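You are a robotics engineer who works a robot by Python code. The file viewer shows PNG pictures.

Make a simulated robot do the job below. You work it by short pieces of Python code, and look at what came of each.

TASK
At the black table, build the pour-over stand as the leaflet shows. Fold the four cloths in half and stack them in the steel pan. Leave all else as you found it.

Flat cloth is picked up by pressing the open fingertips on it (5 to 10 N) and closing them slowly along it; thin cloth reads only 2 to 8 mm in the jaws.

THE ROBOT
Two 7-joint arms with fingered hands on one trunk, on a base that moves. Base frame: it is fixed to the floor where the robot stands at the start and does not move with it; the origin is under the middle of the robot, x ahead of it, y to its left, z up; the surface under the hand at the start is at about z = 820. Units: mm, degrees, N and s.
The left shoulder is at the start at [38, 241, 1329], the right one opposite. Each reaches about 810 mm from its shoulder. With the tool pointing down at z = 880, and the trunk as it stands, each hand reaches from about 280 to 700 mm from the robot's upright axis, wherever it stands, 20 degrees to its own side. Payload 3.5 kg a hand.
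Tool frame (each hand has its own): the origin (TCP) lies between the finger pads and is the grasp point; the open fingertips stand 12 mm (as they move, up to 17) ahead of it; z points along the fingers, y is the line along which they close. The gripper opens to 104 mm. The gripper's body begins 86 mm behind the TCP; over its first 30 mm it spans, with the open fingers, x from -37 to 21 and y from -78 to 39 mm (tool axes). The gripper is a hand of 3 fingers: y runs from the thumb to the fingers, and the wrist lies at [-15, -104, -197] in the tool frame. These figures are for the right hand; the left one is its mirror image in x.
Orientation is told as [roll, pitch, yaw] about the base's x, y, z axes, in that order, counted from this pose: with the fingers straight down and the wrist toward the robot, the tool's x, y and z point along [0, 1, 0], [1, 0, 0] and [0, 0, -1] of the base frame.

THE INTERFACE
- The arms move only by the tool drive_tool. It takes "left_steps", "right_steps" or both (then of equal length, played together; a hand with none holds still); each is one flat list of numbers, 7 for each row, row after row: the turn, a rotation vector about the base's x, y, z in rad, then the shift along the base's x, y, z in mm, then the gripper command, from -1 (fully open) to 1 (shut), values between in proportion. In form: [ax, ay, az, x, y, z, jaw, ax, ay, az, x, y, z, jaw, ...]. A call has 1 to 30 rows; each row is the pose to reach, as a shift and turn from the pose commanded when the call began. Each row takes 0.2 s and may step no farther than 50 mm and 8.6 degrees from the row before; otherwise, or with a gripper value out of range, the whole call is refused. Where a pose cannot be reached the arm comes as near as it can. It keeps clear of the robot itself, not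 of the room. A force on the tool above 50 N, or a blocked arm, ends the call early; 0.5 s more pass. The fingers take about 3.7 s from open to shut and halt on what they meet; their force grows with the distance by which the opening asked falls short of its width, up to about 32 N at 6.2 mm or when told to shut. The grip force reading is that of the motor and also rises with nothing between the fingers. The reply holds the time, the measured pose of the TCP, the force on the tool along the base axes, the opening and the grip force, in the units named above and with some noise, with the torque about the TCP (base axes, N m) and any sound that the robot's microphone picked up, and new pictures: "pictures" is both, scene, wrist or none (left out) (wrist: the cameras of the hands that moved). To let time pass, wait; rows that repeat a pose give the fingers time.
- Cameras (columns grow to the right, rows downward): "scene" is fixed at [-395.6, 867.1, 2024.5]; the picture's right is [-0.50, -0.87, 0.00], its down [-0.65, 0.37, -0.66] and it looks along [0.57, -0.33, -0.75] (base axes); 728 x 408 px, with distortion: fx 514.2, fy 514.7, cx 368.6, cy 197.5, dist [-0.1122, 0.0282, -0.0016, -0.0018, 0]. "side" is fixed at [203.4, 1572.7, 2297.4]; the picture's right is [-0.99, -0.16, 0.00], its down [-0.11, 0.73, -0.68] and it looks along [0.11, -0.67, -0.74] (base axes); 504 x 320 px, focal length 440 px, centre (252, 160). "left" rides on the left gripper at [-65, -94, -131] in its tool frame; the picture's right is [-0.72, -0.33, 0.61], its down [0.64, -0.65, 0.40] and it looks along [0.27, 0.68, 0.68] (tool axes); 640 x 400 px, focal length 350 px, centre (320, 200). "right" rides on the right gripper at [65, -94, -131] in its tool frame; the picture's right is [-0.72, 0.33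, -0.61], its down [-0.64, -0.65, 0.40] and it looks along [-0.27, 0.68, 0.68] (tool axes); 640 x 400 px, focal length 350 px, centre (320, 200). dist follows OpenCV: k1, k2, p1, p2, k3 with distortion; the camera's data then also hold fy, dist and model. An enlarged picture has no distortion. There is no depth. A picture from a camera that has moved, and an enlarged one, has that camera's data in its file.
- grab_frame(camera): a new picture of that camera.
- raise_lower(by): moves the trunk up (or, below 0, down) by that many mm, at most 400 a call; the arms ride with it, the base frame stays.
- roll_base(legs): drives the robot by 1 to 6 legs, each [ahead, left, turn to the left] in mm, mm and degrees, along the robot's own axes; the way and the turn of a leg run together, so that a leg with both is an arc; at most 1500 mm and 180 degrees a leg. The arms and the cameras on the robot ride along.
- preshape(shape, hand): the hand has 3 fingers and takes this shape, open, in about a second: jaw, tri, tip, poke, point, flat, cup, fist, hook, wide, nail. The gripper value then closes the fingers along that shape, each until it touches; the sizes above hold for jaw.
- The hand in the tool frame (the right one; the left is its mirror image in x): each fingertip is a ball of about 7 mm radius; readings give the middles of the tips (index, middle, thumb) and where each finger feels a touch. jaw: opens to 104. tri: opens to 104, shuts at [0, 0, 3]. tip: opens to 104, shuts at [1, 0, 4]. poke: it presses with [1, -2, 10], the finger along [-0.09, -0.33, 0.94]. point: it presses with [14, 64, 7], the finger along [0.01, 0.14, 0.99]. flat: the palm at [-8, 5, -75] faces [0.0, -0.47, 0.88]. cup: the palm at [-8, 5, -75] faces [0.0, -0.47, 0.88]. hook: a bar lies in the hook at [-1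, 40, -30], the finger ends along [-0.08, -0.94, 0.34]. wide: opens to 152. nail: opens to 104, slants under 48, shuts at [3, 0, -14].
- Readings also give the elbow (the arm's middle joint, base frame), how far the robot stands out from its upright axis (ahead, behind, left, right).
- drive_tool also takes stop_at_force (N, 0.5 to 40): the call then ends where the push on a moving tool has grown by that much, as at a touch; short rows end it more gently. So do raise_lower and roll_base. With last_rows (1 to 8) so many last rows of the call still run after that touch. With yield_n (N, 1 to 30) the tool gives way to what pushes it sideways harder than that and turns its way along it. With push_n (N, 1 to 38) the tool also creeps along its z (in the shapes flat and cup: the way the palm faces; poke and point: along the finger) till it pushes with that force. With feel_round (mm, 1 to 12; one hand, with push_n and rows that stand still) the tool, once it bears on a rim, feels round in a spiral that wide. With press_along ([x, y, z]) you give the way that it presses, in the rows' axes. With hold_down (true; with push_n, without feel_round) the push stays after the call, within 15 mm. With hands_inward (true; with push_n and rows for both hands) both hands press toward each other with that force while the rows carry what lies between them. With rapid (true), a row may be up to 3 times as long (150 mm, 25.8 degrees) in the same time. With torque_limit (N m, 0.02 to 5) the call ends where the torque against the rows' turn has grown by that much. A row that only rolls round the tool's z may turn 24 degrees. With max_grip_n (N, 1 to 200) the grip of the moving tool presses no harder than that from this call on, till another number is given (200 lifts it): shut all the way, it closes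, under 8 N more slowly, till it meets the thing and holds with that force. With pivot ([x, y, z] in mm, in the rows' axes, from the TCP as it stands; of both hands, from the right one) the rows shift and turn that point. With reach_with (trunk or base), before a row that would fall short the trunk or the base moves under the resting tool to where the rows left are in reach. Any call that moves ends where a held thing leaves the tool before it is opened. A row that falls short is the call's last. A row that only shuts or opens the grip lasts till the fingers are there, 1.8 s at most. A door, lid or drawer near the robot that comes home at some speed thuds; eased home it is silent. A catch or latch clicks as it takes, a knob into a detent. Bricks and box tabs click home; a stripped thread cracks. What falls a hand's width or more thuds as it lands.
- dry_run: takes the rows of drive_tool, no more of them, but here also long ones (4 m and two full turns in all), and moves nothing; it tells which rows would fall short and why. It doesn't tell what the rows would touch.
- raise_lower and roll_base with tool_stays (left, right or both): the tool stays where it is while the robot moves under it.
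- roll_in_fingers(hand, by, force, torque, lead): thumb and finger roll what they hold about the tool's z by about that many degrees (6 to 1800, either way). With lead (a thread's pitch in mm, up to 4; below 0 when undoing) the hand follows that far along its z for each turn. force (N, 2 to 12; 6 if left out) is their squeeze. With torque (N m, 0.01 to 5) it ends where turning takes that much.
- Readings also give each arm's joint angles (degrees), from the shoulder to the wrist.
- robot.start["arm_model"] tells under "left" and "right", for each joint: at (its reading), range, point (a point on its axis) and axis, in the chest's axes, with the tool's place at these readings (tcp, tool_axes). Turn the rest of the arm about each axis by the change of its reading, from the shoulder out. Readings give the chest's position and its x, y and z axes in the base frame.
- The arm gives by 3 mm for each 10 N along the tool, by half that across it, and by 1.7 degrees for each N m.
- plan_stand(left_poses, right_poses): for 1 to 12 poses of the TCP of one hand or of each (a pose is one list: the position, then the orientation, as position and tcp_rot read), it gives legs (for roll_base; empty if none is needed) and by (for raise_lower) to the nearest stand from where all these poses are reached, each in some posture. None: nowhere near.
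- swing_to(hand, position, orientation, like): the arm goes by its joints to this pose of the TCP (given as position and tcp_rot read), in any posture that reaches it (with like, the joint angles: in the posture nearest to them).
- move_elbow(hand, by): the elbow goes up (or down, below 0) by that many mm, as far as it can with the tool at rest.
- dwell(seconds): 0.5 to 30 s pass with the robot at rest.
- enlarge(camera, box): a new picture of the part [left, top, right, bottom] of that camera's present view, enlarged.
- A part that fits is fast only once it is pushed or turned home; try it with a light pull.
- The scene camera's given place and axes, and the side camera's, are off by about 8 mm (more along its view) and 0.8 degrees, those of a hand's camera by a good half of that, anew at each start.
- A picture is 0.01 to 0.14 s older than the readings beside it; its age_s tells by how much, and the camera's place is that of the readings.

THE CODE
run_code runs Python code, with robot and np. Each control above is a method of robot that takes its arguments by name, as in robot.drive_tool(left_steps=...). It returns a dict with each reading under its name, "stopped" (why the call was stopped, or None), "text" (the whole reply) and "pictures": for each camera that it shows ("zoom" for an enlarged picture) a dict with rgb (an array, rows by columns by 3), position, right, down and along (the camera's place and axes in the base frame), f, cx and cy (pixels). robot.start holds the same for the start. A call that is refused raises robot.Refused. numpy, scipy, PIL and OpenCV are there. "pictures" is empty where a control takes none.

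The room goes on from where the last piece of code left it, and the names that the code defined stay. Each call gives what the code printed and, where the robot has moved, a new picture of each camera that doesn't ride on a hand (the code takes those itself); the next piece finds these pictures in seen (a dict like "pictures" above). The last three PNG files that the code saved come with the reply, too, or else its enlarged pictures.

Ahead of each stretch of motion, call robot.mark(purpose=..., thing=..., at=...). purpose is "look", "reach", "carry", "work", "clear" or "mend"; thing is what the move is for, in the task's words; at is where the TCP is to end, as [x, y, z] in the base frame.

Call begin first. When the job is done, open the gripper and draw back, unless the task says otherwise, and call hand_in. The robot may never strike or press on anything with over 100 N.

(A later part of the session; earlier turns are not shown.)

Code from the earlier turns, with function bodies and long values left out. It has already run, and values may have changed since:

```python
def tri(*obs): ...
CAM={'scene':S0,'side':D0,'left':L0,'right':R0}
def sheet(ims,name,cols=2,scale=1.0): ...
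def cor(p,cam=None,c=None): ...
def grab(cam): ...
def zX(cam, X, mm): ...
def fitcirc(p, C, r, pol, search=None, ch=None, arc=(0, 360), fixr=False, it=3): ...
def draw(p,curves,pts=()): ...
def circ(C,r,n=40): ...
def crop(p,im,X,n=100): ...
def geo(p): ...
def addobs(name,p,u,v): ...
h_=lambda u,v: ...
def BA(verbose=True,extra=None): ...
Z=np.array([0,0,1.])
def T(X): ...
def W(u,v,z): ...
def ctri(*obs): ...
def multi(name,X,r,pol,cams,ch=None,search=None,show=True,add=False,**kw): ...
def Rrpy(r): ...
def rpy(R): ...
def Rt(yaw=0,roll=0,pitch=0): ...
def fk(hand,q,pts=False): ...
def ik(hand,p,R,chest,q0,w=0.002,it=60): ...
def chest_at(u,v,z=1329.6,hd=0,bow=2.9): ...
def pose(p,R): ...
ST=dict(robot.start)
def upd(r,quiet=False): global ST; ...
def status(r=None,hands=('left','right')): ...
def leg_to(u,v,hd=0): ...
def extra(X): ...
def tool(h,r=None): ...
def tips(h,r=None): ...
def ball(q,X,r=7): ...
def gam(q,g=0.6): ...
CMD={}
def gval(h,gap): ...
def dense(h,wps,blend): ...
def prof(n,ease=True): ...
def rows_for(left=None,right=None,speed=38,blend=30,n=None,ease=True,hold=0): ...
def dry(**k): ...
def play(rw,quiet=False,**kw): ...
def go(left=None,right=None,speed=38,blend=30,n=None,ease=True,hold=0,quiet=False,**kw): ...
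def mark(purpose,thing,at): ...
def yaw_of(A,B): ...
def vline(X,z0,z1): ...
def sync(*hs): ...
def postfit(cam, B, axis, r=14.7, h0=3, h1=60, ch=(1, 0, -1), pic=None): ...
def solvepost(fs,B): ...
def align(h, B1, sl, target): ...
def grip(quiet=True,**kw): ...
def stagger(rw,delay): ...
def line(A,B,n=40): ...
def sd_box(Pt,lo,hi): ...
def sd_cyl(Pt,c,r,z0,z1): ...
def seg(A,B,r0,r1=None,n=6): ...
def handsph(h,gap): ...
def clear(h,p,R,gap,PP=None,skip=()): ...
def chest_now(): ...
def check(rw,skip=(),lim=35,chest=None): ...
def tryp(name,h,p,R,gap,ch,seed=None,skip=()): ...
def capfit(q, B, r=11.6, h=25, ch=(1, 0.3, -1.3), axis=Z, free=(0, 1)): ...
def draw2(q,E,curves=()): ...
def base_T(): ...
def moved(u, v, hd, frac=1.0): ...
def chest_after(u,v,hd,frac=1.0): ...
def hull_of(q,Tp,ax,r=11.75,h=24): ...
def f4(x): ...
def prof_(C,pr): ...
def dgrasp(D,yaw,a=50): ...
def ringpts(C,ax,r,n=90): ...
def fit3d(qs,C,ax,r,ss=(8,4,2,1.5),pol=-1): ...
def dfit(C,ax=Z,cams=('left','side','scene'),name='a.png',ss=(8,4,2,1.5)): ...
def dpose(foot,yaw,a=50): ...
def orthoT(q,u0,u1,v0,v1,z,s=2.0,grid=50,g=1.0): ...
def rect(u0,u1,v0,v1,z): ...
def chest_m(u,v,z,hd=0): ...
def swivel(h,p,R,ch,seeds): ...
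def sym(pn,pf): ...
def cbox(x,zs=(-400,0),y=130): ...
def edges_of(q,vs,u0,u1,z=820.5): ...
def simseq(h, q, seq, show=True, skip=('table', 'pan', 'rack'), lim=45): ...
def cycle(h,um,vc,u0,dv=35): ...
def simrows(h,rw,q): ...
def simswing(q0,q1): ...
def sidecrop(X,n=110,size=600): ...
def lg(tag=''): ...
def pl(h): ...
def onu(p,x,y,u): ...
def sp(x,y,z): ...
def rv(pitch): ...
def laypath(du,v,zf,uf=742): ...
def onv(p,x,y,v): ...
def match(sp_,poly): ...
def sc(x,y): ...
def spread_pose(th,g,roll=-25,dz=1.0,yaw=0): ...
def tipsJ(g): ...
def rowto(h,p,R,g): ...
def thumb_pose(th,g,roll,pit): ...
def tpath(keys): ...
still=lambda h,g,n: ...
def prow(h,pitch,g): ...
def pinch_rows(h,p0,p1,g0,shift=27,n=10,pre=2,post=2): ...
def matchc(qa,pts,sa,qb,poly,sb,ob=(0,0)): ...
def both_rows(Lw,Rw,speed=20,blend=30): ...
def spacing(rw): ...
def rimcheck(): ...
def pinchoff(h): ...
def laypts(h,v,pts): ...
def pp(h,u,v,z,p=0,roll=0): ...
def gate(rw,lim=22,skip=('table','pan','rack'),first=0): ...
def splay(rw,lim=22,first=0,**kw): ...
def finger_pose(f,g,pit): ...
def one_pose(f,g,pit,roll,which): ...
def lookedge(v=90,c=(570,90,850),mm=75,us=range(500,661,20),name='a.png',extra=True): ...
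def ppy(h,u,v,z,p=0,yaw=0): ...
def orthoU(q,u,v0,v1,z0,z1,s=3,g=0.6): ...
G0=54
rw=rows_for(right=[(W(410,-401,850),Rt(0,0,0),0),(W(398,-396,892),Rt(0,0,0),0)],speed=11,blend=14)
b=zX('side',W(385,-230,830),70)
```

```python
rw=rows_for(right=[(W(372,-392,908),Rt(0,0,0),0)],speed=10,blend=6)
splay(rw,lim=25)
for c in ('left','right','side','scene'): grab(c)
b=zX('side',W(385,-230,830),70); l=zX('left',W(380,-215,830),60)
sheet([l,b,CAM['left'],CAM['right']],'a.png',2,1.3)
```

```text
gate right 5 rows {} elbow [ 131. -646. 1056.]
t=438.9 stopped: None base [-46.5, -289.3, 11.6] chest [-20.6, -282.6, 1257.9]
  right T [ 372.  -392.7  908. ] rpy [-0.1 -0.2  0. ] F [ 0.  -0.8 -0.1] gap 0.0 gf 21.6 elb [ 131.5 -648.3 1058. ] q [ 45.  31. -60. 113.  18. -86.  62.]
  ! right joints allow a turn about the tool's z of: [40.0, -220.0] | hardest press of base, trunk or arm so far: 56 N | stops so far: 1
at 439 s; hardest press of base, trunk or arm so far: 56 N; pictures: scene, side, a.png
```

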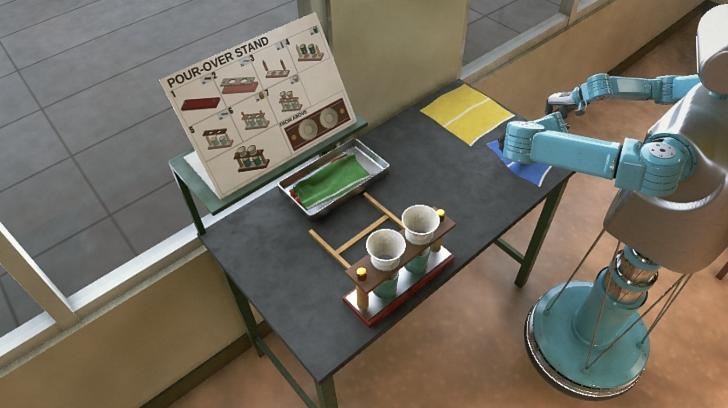

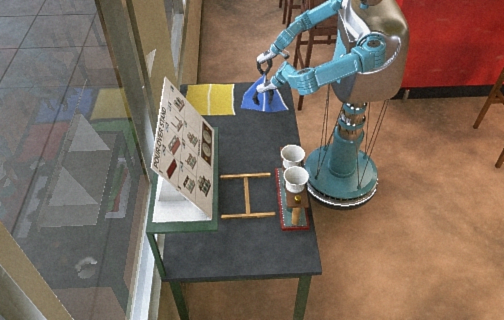

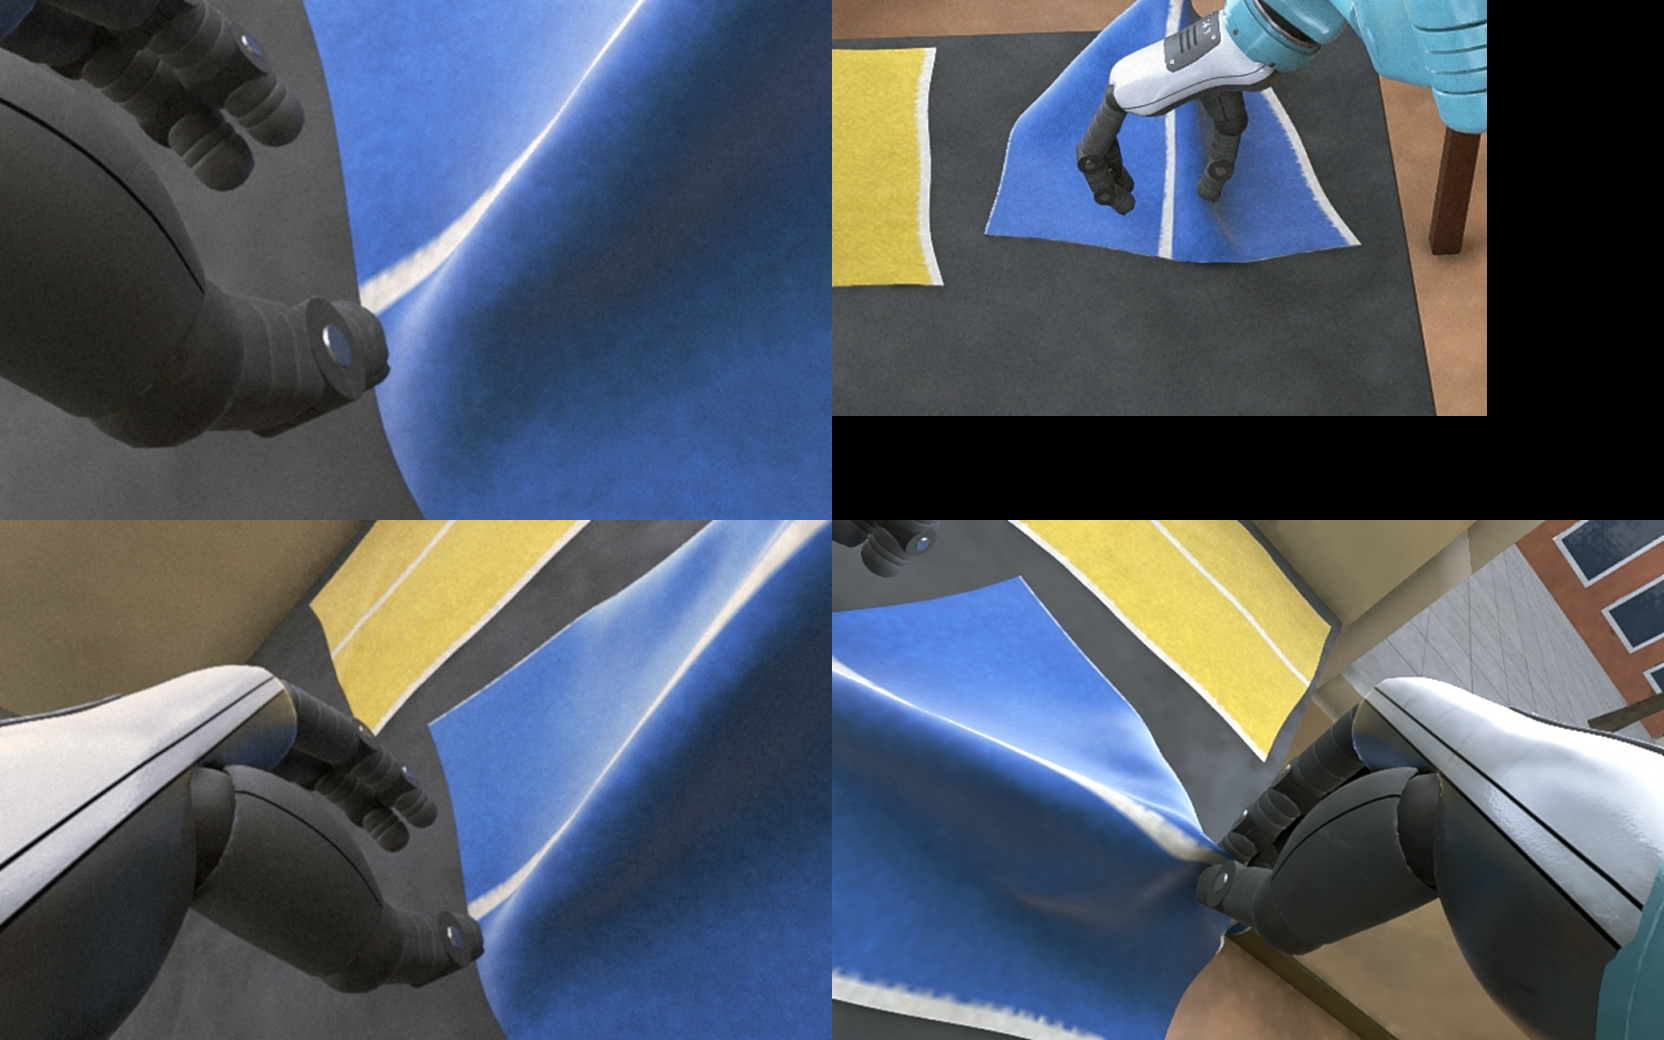

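```python
L=cor(CAM['left'],'left')
b2=zX('side',W(375,-200,830),30)
sheet([gam(b2,0.8)],'b.png',1,3)
# stripe near edge seen from the side camera: right border of the white band
im=b2['rgb'].astype(float); wh=im[...,0]
pts=[]
for y in range(5,215,12):
    row=wh[y]; idx=np.where(row>170)[0]
    idx=idx[(idx>180)&(idx<330)]
    if len(idx): pts.append((idx.max()+0.5,y))
print(pts)
matchc(b2,pts,1,l,[(362,320),(385,305),(420,280),(450,255),(480,215),(520,170),(560,115),(600,60),(645,0)],1.3)
```

```text
[(np.float64(291.5), 5), (np.float64(301.5), 17), (np.float64(313.5), 29), (np.float64(261.5), 41), (np.float64(328.5), 53), (np.float64(329.5), 65), (np.float64(249.5), 77), (np.float64(249.5), 89), (np.float64(249.5), 101), (np.float64(248.5), 113), (np.float64(248.5), 125), (np.float64(247.5), 137), (np.float64(247.5), 149), (np.float64(247.5), 161), (np.float64(246.5), 173)]
(np.float64(291.5), 5) [ 337. -282.  928.] [2.1, 2.1]
(np.float64(301.5), 17) [ 331. -268.  927.] [0.0, 0.0]
(np.float64(313.5), 29) [ 323. -244.  933.] [0.0, 0.0]
(np.float64(261.5), 41) [ 362. -285.  888.] [1.5, 1.5]
(np.float64(328.5), 53) [ 320. -235.  920.] [9.8, 9.8]
(np.float64(329.5), 65) [ 321. -231.  912.] [12.4, 12.4]
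(np.float64(249.5), 77) [ 373. -273.  860.] [0.0, 0.0]
(np.float64(249.5), 89) [ 374. -264.  854.] [0.0, 0.0]
(np.float64(249.5), 101) [ 374. -255.  849.] [0.0, 0.0]
(np.float64(248.5), 113) [ 375. -247.  842.] [0.0, 0.0]
(np.float64(248.5), 125) [ 376. -237.  837.] [0.0, 0.0]
(np.float64(247.5), 137) [ 377. -229.  831.] [0.0, 0.0]
(np.float64(247.5), 149) [ 378. -219.  826.] [0.0, 0.0]
(np.float64(247.5), 161) [ 378. -206.  824.] [0.0, 0.0]
(np.float64(246.5), 173) [ 380. -193.  822.] [0.0, 0.0]
at 439 s; hardest press of base, trunk or arm so far: 56 N; pictures: b.png
```

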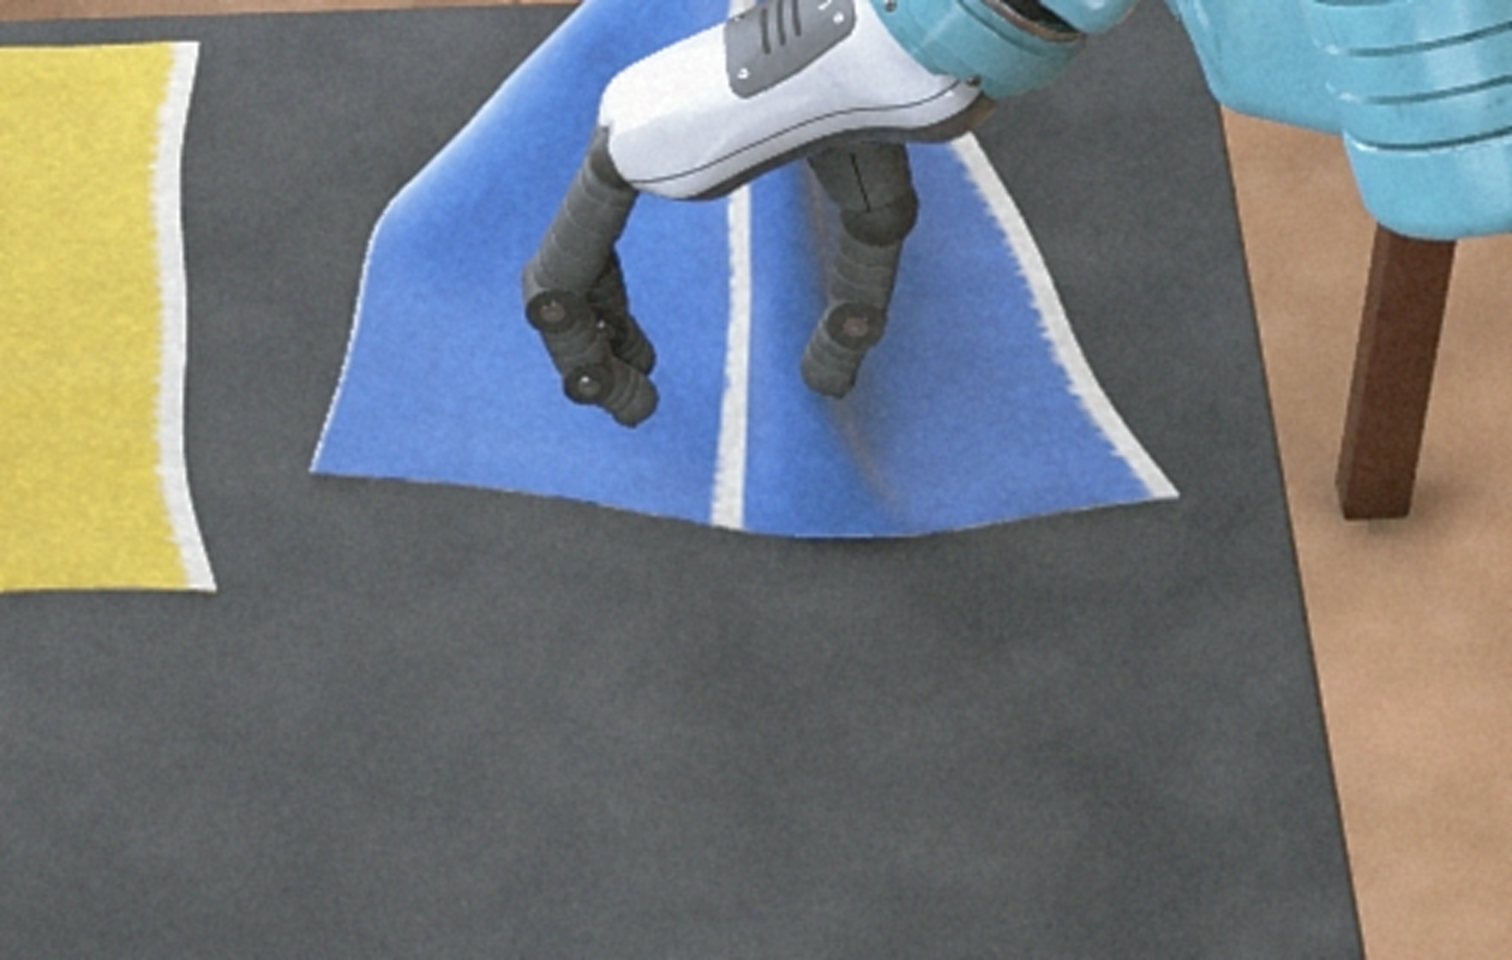

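```python
mark('reach','blue cloth',W(382,-221,833))
rw=rows_for(left=[(W(382,-221,856),Rt(0,0,-0.5),G0),(W(382,-221,834),Rt(0,0,-0.5),G0)],speed=10,blend=10); rw['left'][:,6]=gval('left',G0)
splay(rw,lim=25,max_grip_n=22); pl('left')
mark('work','blue cloth',W(400,-221,832))
play({'left':still('left',G0,4)},push_n=7); pl('left')
for c in ('left','side'): grab(c)
sheet([zX('left',W(382,-221,825),50),zX('side',W(386,-230,830),60)],'a.png',2,1.3)
```

```text
gate left 6 rows {} elbow [ 224.   34. 1166.]
t=440.4 stopped: None base [-46.5, -289.3, 11.6] chest [-20.4, -282.6, 1257.0]
  left T [ 381.9 -221.1  833.5] rpy [ 0.1 -0.8  0.2] F [-0.4  0.2  1.5] gap 51.1 gf 0.0 elb [ 224.7   32.6 1166. ] q [  80.   17. -115.   94.   29.  -66.  104.]
  ! left joints allow a turn about the tool's z of: [130.0, -100.0] | hardest press of base, trunk or arm so far: 56 N | stops so far: 1
left gap 51.1 gf 0.0 tips [[-5.9, 33.5, 4.9], [10.8, 33.5, 4.7], [0.0, -33.7, 2.4]] world [[415.4621052350868, -226.88781885308327, 829.0579217025073], [415.40061329593993, -210.1883062620835, 829.2870460453009], [348.2134364471714, -221.226898332821, 830.6297121200002]] F [-0.4  0.2  1.5] tq [-9.8 52.9 10. ]
  cmd offset left [-0.2  1.  -2.6]
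t=441.8 stopped: None base [-46.5, -289.3, 11.6] chest [-20.8, -282.6, 1257.0]
  left T [ 382.5 -221.5  832.9] rpy [ 0.  -0.7  0.2] F [-0.4  0.7  7. ] gap 53.6 gf 0.1 elb [ 224.7   32.6 1165. ] q [  80.   17. -115.   94.   29.  -66.  104.]
  ! left joints allow a turn about the tool's z of: [130.0, -100.0] | hardest press of base, trunk or arm so far: 56 N | stops so far: 1
left gap 53.6 gf 0.1 tips [[-5.9, 33.5, 4.9], [10.8, 33.5, 4.7], [0.0, -35.9, 2.7]] world [[416.0818518641747, -227.32775427455528, 828.4096352166446], [416.0211146002595, -210.62786454572844, 828.6096202905767], [346.6399819052934, -221.67011716794167, 829.7616111719313]] F [-0.4  0.7  7. ] tq [-41.2 202.   30. ]
at 442 s; hardest press of base, trunk or arm so far: 56 N; pictures: scene, side, a.png
```

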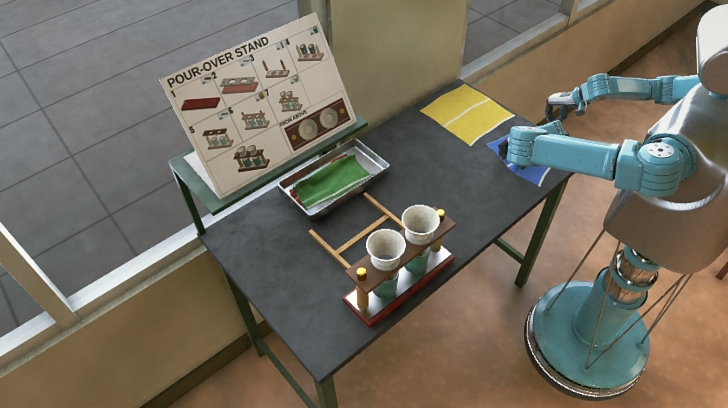

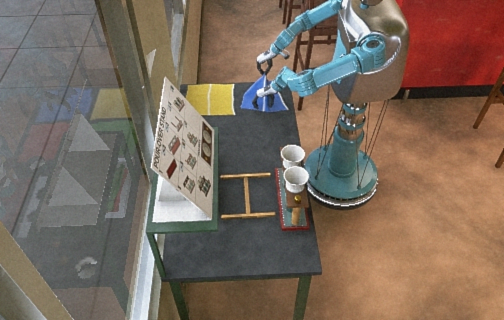

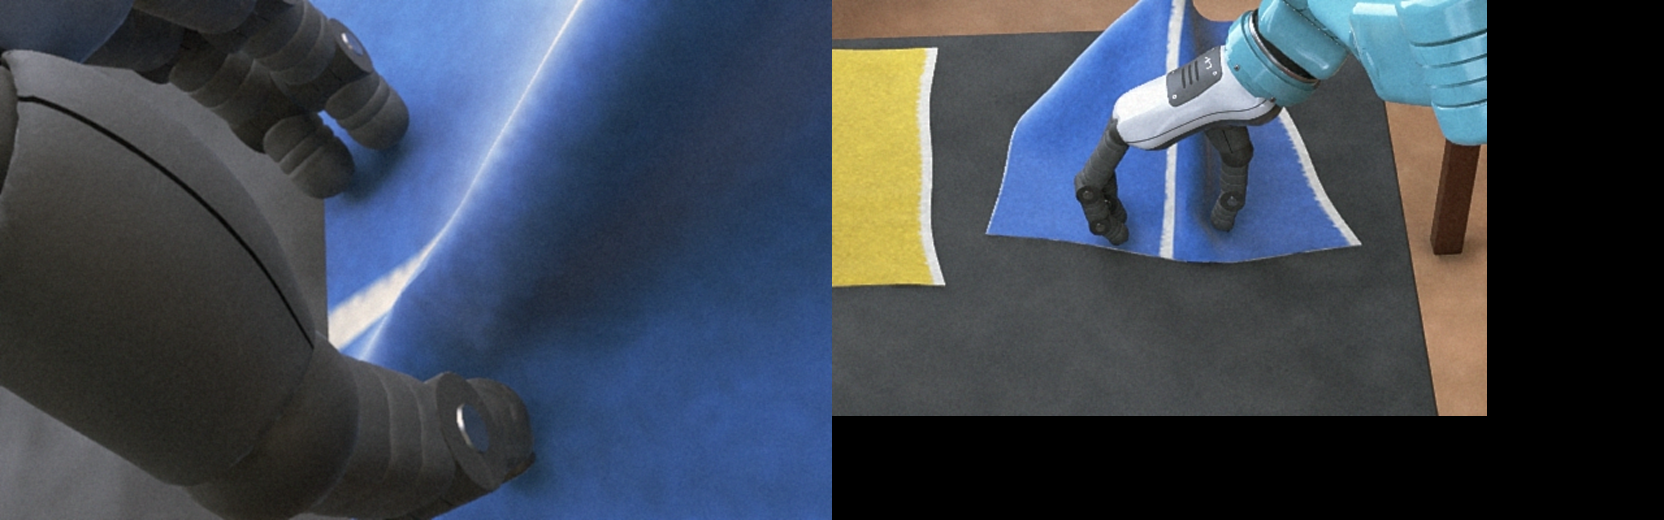

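```python
play({'left':pinch_rows('left',0.1,0.6,G0,shift=20)},push_n=7,max_grip_n=22); pl('left')
for c in ('left','side','right'): grab(c)
sheet([zX('left',W(400,-221,830),50),zX('side',W(386,-230,830),60),CAM['left'],CAM['right']],'a.png',2,1.3)
```

```text
cmd offset left [ 0.4  0.9 -3.4]
t=445.1 stopped: None base [-46.5, -289.3, 11.6] chest [-21.1, -282.6, 1257.0]
  left T [ 401.9 -221.2  832.9] rpy [ 0.   0.5 -0.1] F [-1.8  0.6  7.3] gap 5.8 gf 0.1 elb [ 226.7   27.1 1166. ] q [  80.   16. -114.   88.   33.  -62.   99.]
  ! left_touch: [-, -, [-3.9, -9.6, 13.2]] | left joints allow a turn about the tool's z of: [50.0, -90.0] | hardest press of base, trunk or arm so far: 56 N | stops so far: 1
left gap 5.8 gf 0.1 tips [[-6.3, 15.5, 4.0], [11.1, 12.4, 3.3], [-0.2, -6.6, 3.9]] world [[417.39264052284324, -227.57436495870905, 828.7648910075185], [414.3292405618449, -210.16899180996847, 829.4919166137083], [395.3050348373124, -221.43580548441295, 829.057743634339]] F [-1.8  0.6  7.3] tq [-13.7  33.3  30. ]
at 445 s; hardest press of base, trunk or arm so far: 56 N; pictures: scene, side, a.png
```

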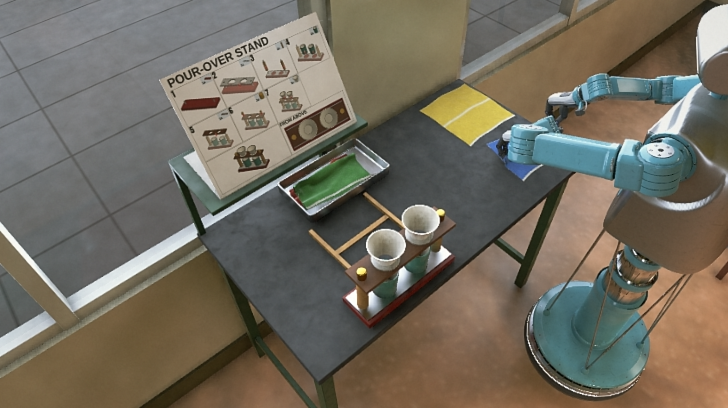

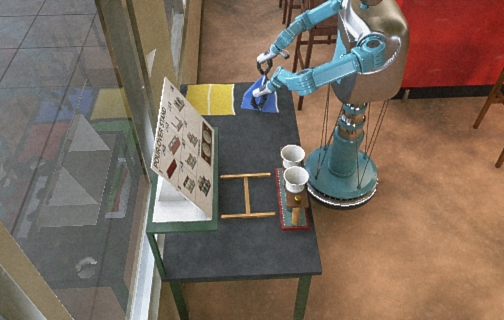

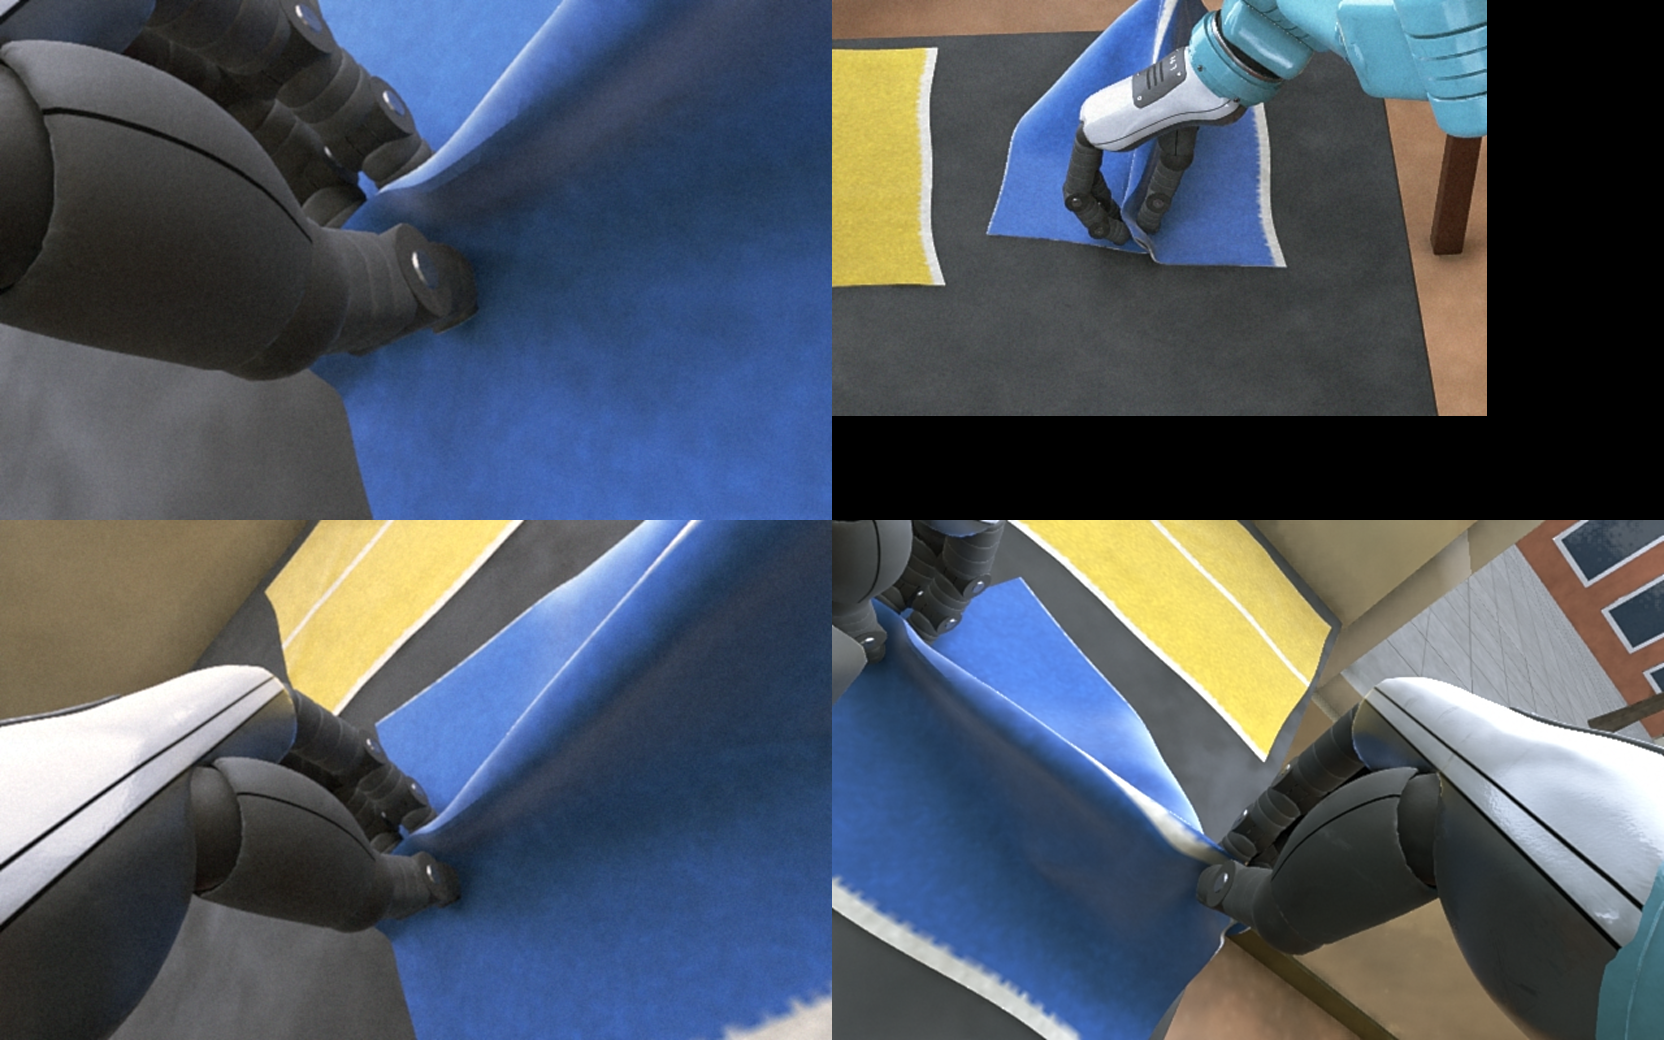

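```python
rows=np.array([[0,0,0,*(Z*z),1.0] for z in (1.5,3,3.5,3.5,3.5)])
play({'left':rows},max_grip_n=22); pl('left')
grab('left'); sheet([zX('left',W(400,-221,830),50),zX('side',W(386,-230,830),30)],'a.png',2,1.3)
```

```text
t=446.4 stopped: None base [-46.5, -289.3, 11.6] chest [-20.5, -282.6, 1257.0]
  left T [ 401.8 -220.7  833.3] rpy [ 0.1  0.7 -0.1] F [ 0.1 -0.6  2.9] gap 4.7 gf 21.9 elb [ 226.9   28.1 1167. ] q [  80.   16. -114.   89.   33.  -62.   99.]
  ! left joints allow a turn about the tool's z of: [50.0, -90.0] | hardest press of base, trunk or arm so far: 56 N | stops so far: 1
left gap 4.7 gf 21.9 tips [[-5.8, 14.0, 2.5], [11.6, 12.1, 3.3], [-0.6, -0.5, 2.5]] world [[415.7991586197914, -226.53788562815896, 830.6190302225416], [413.9202718584725, -209.13321008398412, 829.8726698939179], [401.30944941426094, -221.31259628915106, 830.8052517648322]] F [ 0.1 -0.6  2.9] tq [ 15.7 -23.5   0. ]
at 446 s; hardest press of base, trunk or arm so far: 56 N; pictures: scene, side, a.png
```

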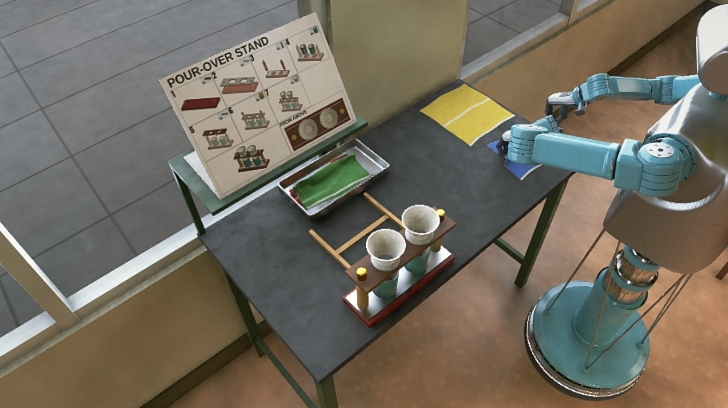

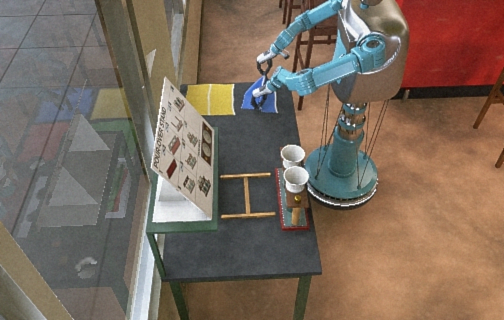

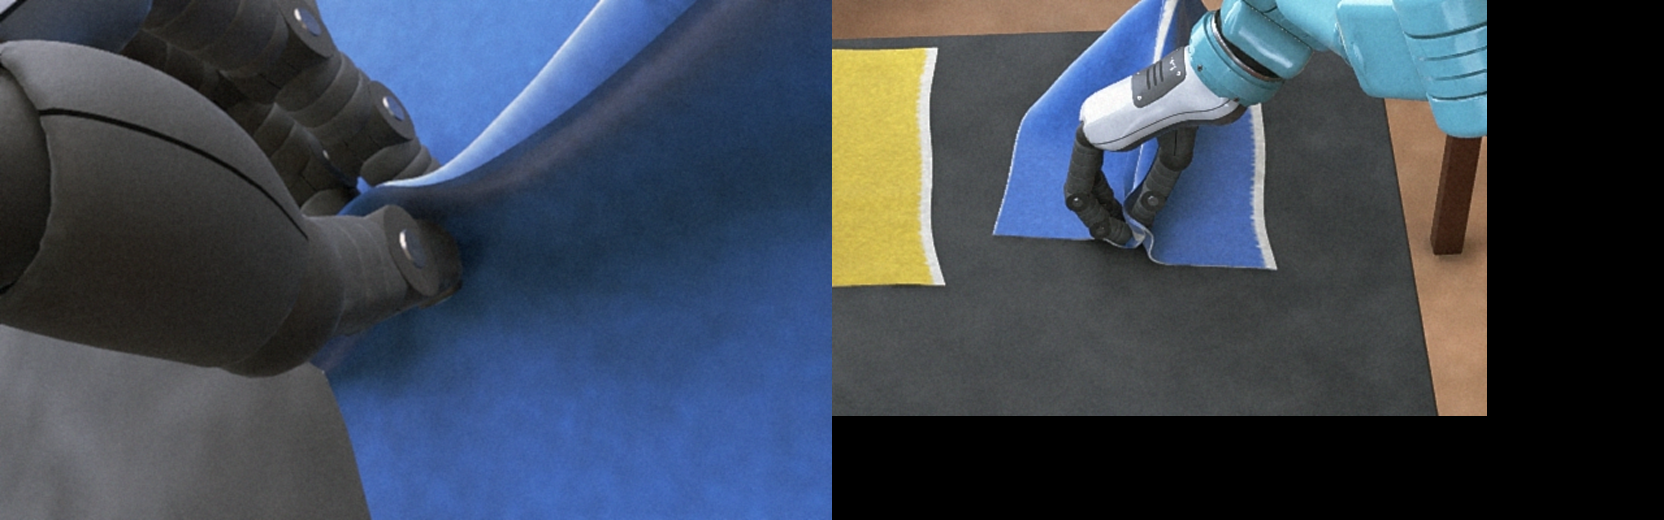

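```python
mark('carry','blue cloth',W(408,-206,968))
Lw=[pp('left',407,-213,878,-3),pp('left',407,-208,938,-13),pp('left',407,-206,968,-20)]
Rw=[pp('right',388,-397,915,-4),pp('right',404,-396,947,-14),pp('right',407,-395,968,-20)]
rw=both_rows(Lw,Rw,18); print(spacing(rw))
splay(rw,lim=25); pl('left'); pl('right')
for c in ('left','right','scene','side'): grab(c)
L=cor(CAM['left'],'left'); Rr=cor(CAM['right'],'right')
sheet([orthoU(L,410,-440,-150,820,1000),orthoU(Rr,410,-440,-150,820,1000)],'a.png',2,1)
b=zX('side',W(408,-200,910),70); sheet([gam(b,0.8),gam(CAM['left'],0.6),gam(CAM['right'],0.6),zX('scene',W(408,-300,900),120)],'b.png',2,1.3)
```

```text
[189, 188, 187, 188, 187, 188, 188, 189, 189, 189]
gate left 10 rows {} elbow [ 227.   69. 1223.]
gate right 10 rows {} elbow [ 130. -659. 1063.]
t=448.7 stopped: None base [-46.5, -289.3, 11.6] chest [-20.6, -282.7, 1257.9]
  left T [ 399.5 -206.2  969. ] rpy [  0.3 -19.8  -0.3] F [-0.3 -1.2  1.3] gap 4.7 gf 21.7 elb [ 225.9   69.1 1221. ] q [  90.   24. -112.  115.   18.  -83.  109.]
  right T [ 410.  -395.5  971.7] rpy [  0.  -20.1   0. ] F [-0.9 -0.9 -0.3] gap 0.0 gf 22.3 elb [ 128.6 -657.9 1062. ] q [ 45.  34. -60. 119.   0. -82.  66.]
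  ! left joints allow a turn about the tool's z of: [90.0, -90.0] | right joints allow a turn about the tool's z of: [80.0, -250.0] | hardest press of base, trunk or arm so far: 56 N | stops so far: 1
left gap 4.7 gf 21.7 tips [[-5.8, 14.0, 2.5], [11.6, 12.1, 3.3], [-0.6, -0.5, 2.5]] world [[413.5428871550379, -212.04628869430886, 971.3615879819301], [412.0864870037424, -194.63447410277598, 970.0510113037503], [399.9183069606659, -206.77494990729843, 966.4755055102881]] F [-0.3 -1.2  1.3] tq [156.9 121.6 100. ]
right gap 0.0 gf 22.3 tips [[2.1, 5.8, 3.0], [-10.5, -2.2, 2.8], [2.8, -8.6, 0.8]] world [[416.4290151644329, -393.39518366737076, 970.8759434723125], [408.8475292087581, -405.9951836673707, 968.3144847660465], [402.15000660618074, -392.69518366737077, 967.993251224888]] F [-0.9 -0.9 -0.3] tq [ 109.8 -113.7   90. ]
at 450 s; hardest press of base, trunk or arm so far: 56 N; pictures: scene, side, a.png, b.png
```

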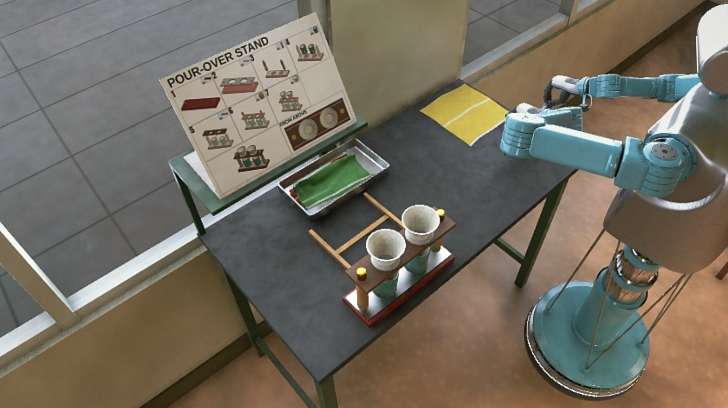

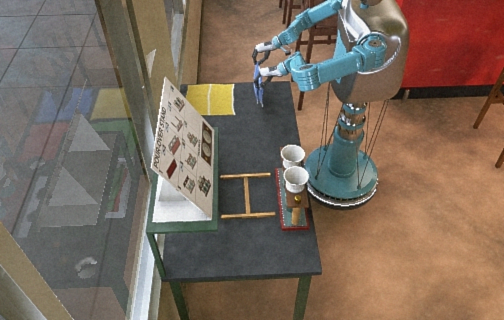

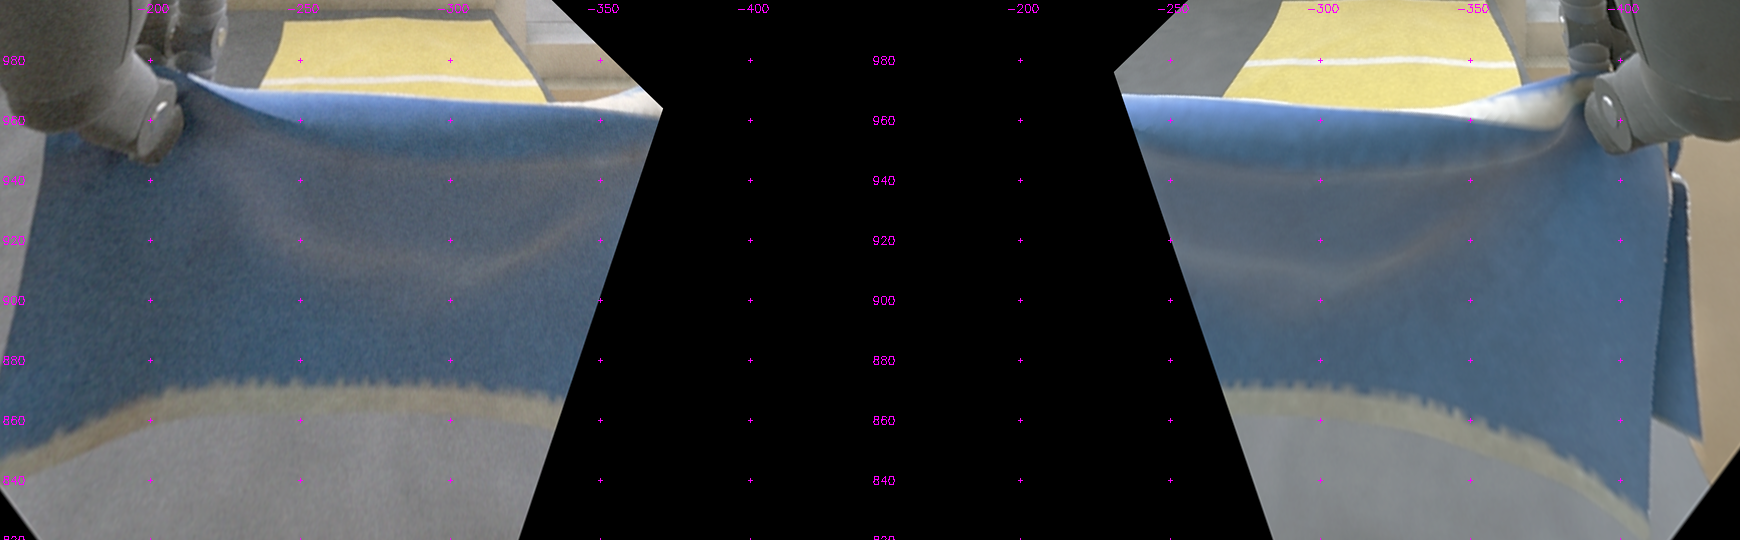

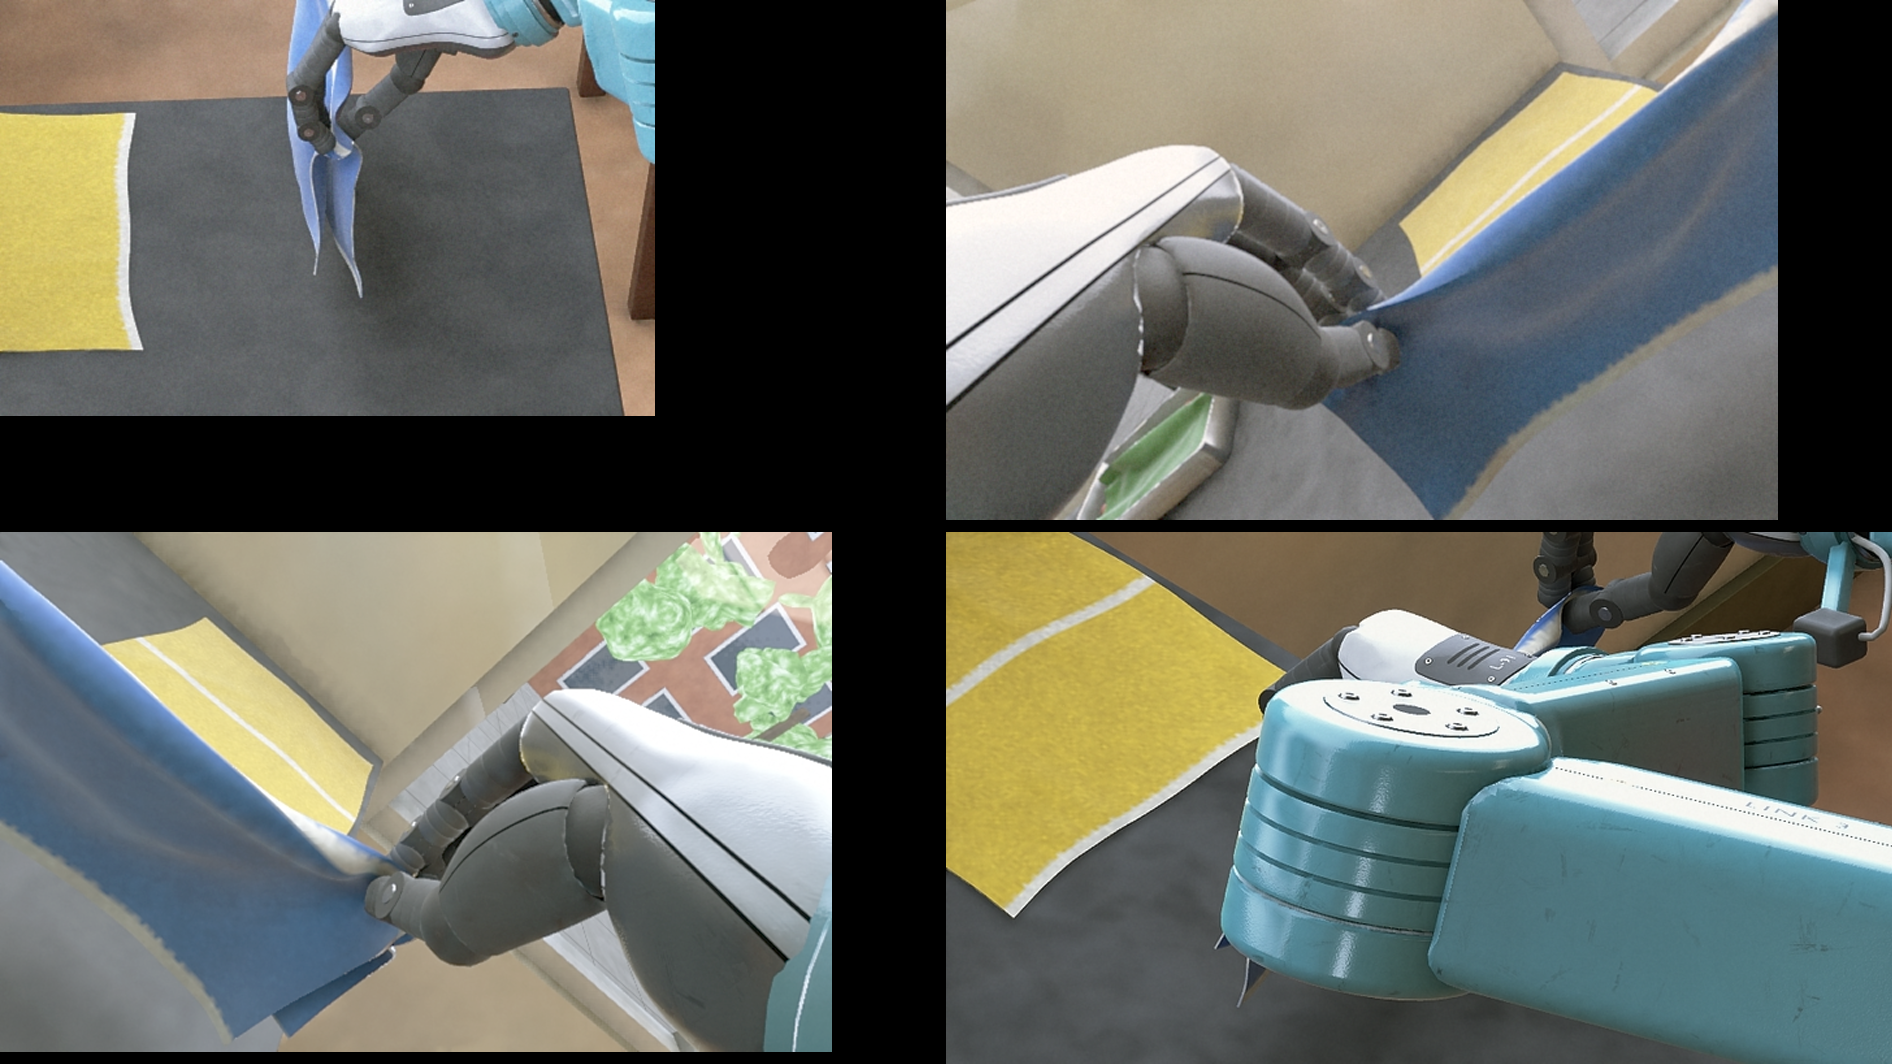

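```python
sc=zX('scene',W(408,-300,900),120)
for nm,(sx,sy),(cx_,cy_) in (('near',(362,297),(1239-946,1006-532)),('far',(315,274),(1216-946,948-532))):
    r_=tri((b,sx/1.3,sy/1.3),(sc,cx_/1.3,cy_/1.3)); print(nm,T(r_[0]).round(),r_[1])
for u in (395,405,415,425):
    print(u,T(onu(Rr,232/1.3,508/1.3,u)).round(),T(onu(Rr,289/1.3,504/1.3,u)).round())
b3=zX('side',W(408,-330,910),60); b4=zX('side',W(408,-190,910),30)
sheet([gam(b3,0.8),gam(b4,0.8),gam(zX('right',W(410,-415,915),45),0.7)],'b.png',2,1.6)
```

```text
near [ 388. -157.  872.] [0.2, 0.2]
far [ 417. -175.  877.] [0.1, 0.1]
395 [ 395. -401.  852.] [ 395. -416.  877.]
405 [ 405. -407.  835.] [ 405. -423.  862.]
415 [ 415. -412.  817.] [ 415. -430.  847.]
425 [ 425. -418.  800.] [ 425. -437.  831.]
at 450 s; hardest press of base, trunk or arm so far: 56 N; pictures: none, as the robot has not moved
```

```python
sheet([gam(b3,0.8),gam(b4,0.8),gam(zX('right',W(410,-415,915),45),0.7)],'d.png',2,1.4)
import os; print(os.getcwd(), [ (f,os.path.getsize(f)) for f in os.listdir('.') if f.endswith('.png')][:10])
```

```text
/workdir/runs/start0 [('r.png', 765001), ('a.png', 630815), ('c.png', 1074175), ('s.png', 1178510), ('d.png', 1220723), ('l.png', 1111063), ('b.png', 1494639)]
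at 450 s; hardest press of base, trunk or arm so far: 56 N; pictures: d.png
```

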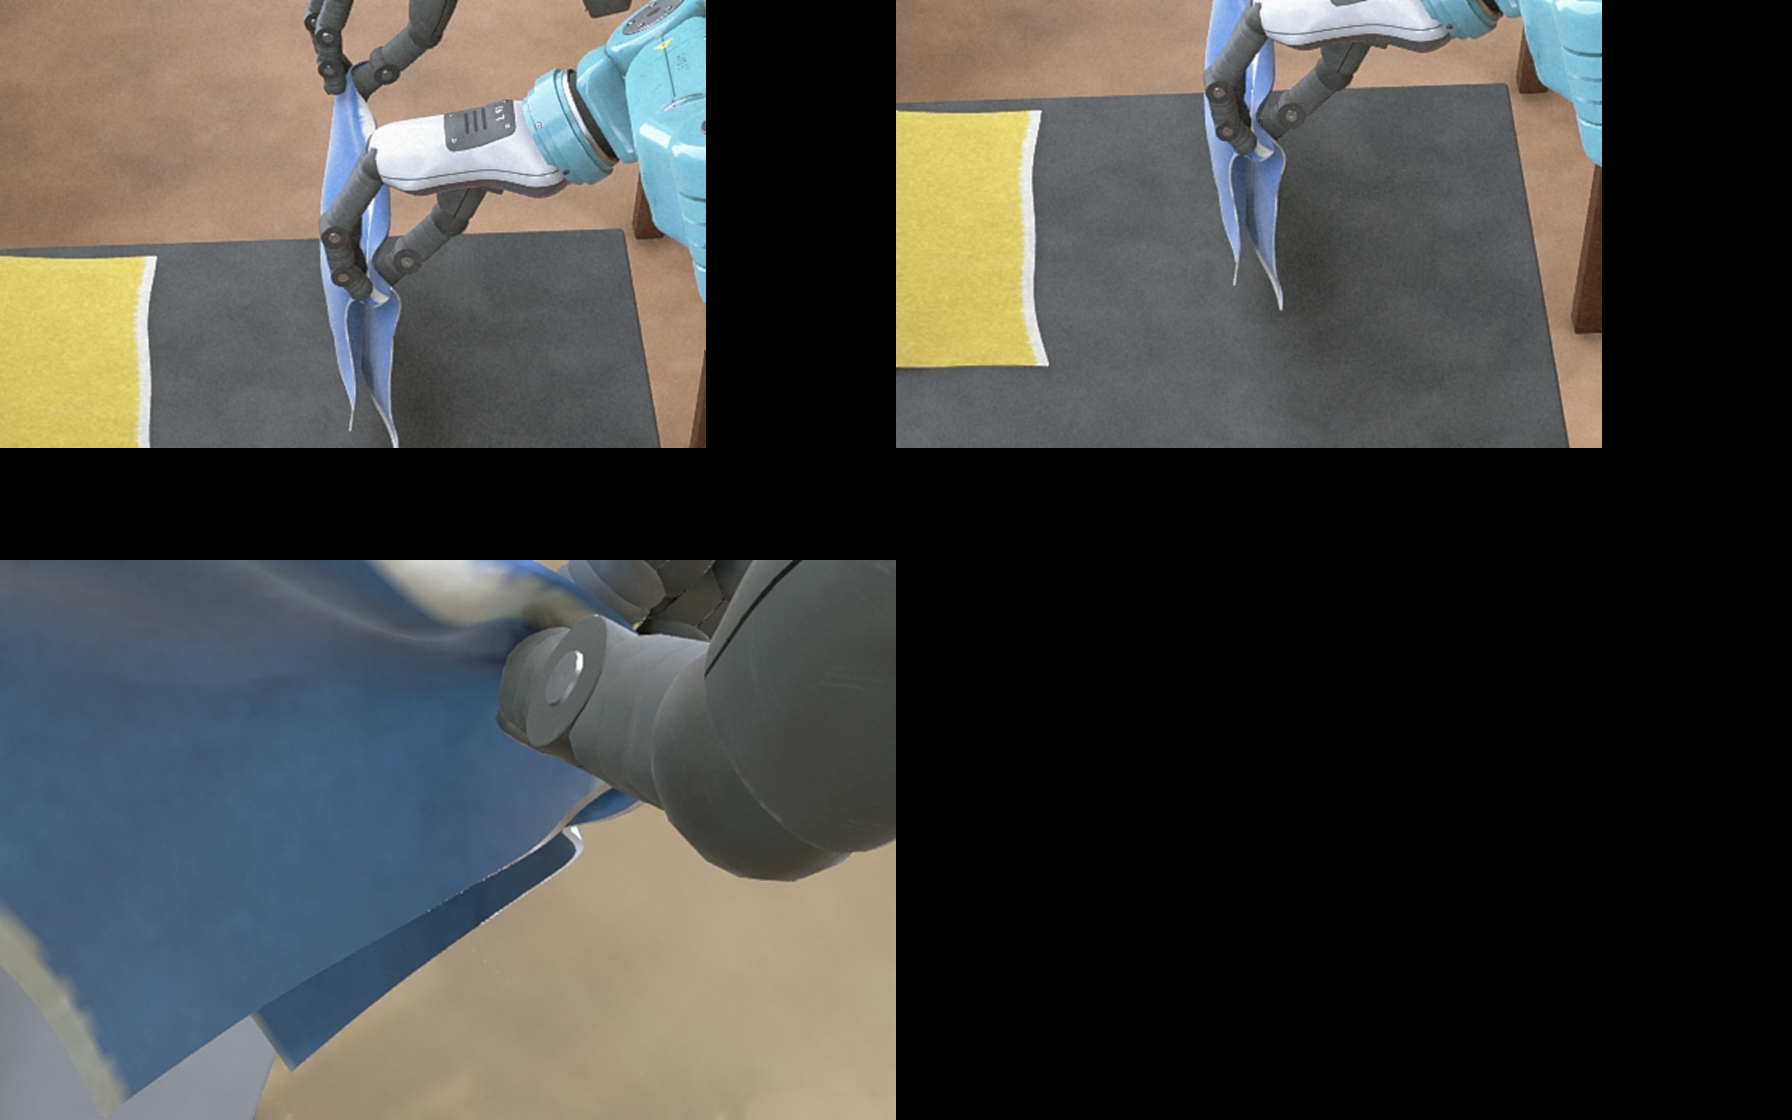

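```python
u0,v0,_=base_T()
for h in ('left','right'):
    p=T(CMD[h][0]); rel=p-[u0,v0,0]; seq=[]
    for t in np.linspace(0,1,4):
        b_=np.array([u0,v0])+(np.array([46,306])-[u0,v0])*t
        seq.append(('%.1f'%t,b_,rel+[*b_,0],(0,0,-20)))
    simseq(h,np.array(ST[h+'_joint angles']),seq,skip=('table','rack'),lim=60)
```

```text
left 0.0 err 0 elb [ 232.   70. 1220.] q [  90.   25. -113.  117.   17.  -84.  110.] {}
  left 0.3 err 0 elb [ 282.  263. 1220.] q [  90.   25. -113.  117.   17.  -84.  110.] {}
  left 0.7 err 0 elb [ 331.  457. 1220.] q [  90.   25. -113.  117.   17.  -84.  110.] {'dripR': 57}
  left 1.0 err 0 elb [ 381.  650. 1220.] q [  90.   25. -113.  117.   17.  -84.  110.] {'shelf': 44, 'dripR': 27, 'dripL': 41}
  right 0.0 err 0 elb [ 130. -659. 1061.] q [ 45.  33. -61. 120.  -0. -83.  66.] {}
  right 0.3 err 0 elb [ 180. -465. 1061.] q [ 45.  33. -61. 120.  -0. -83.  66.] {}
  right 0.7 err 0 elb [ 229. -272. 1061.] q [ 45.  33. -61. 120.  -0. -83.  66.] {}
  right 1.0 err 0 elb [ 279.  -78. 1061.] q [ 45.  33. -61. 120.  -0. -83.  66.] {'shelf': 57}
at 450 s; hardest press of base, trunk or arm so far: 56 N; pictures: none, as the robot has not moved
```

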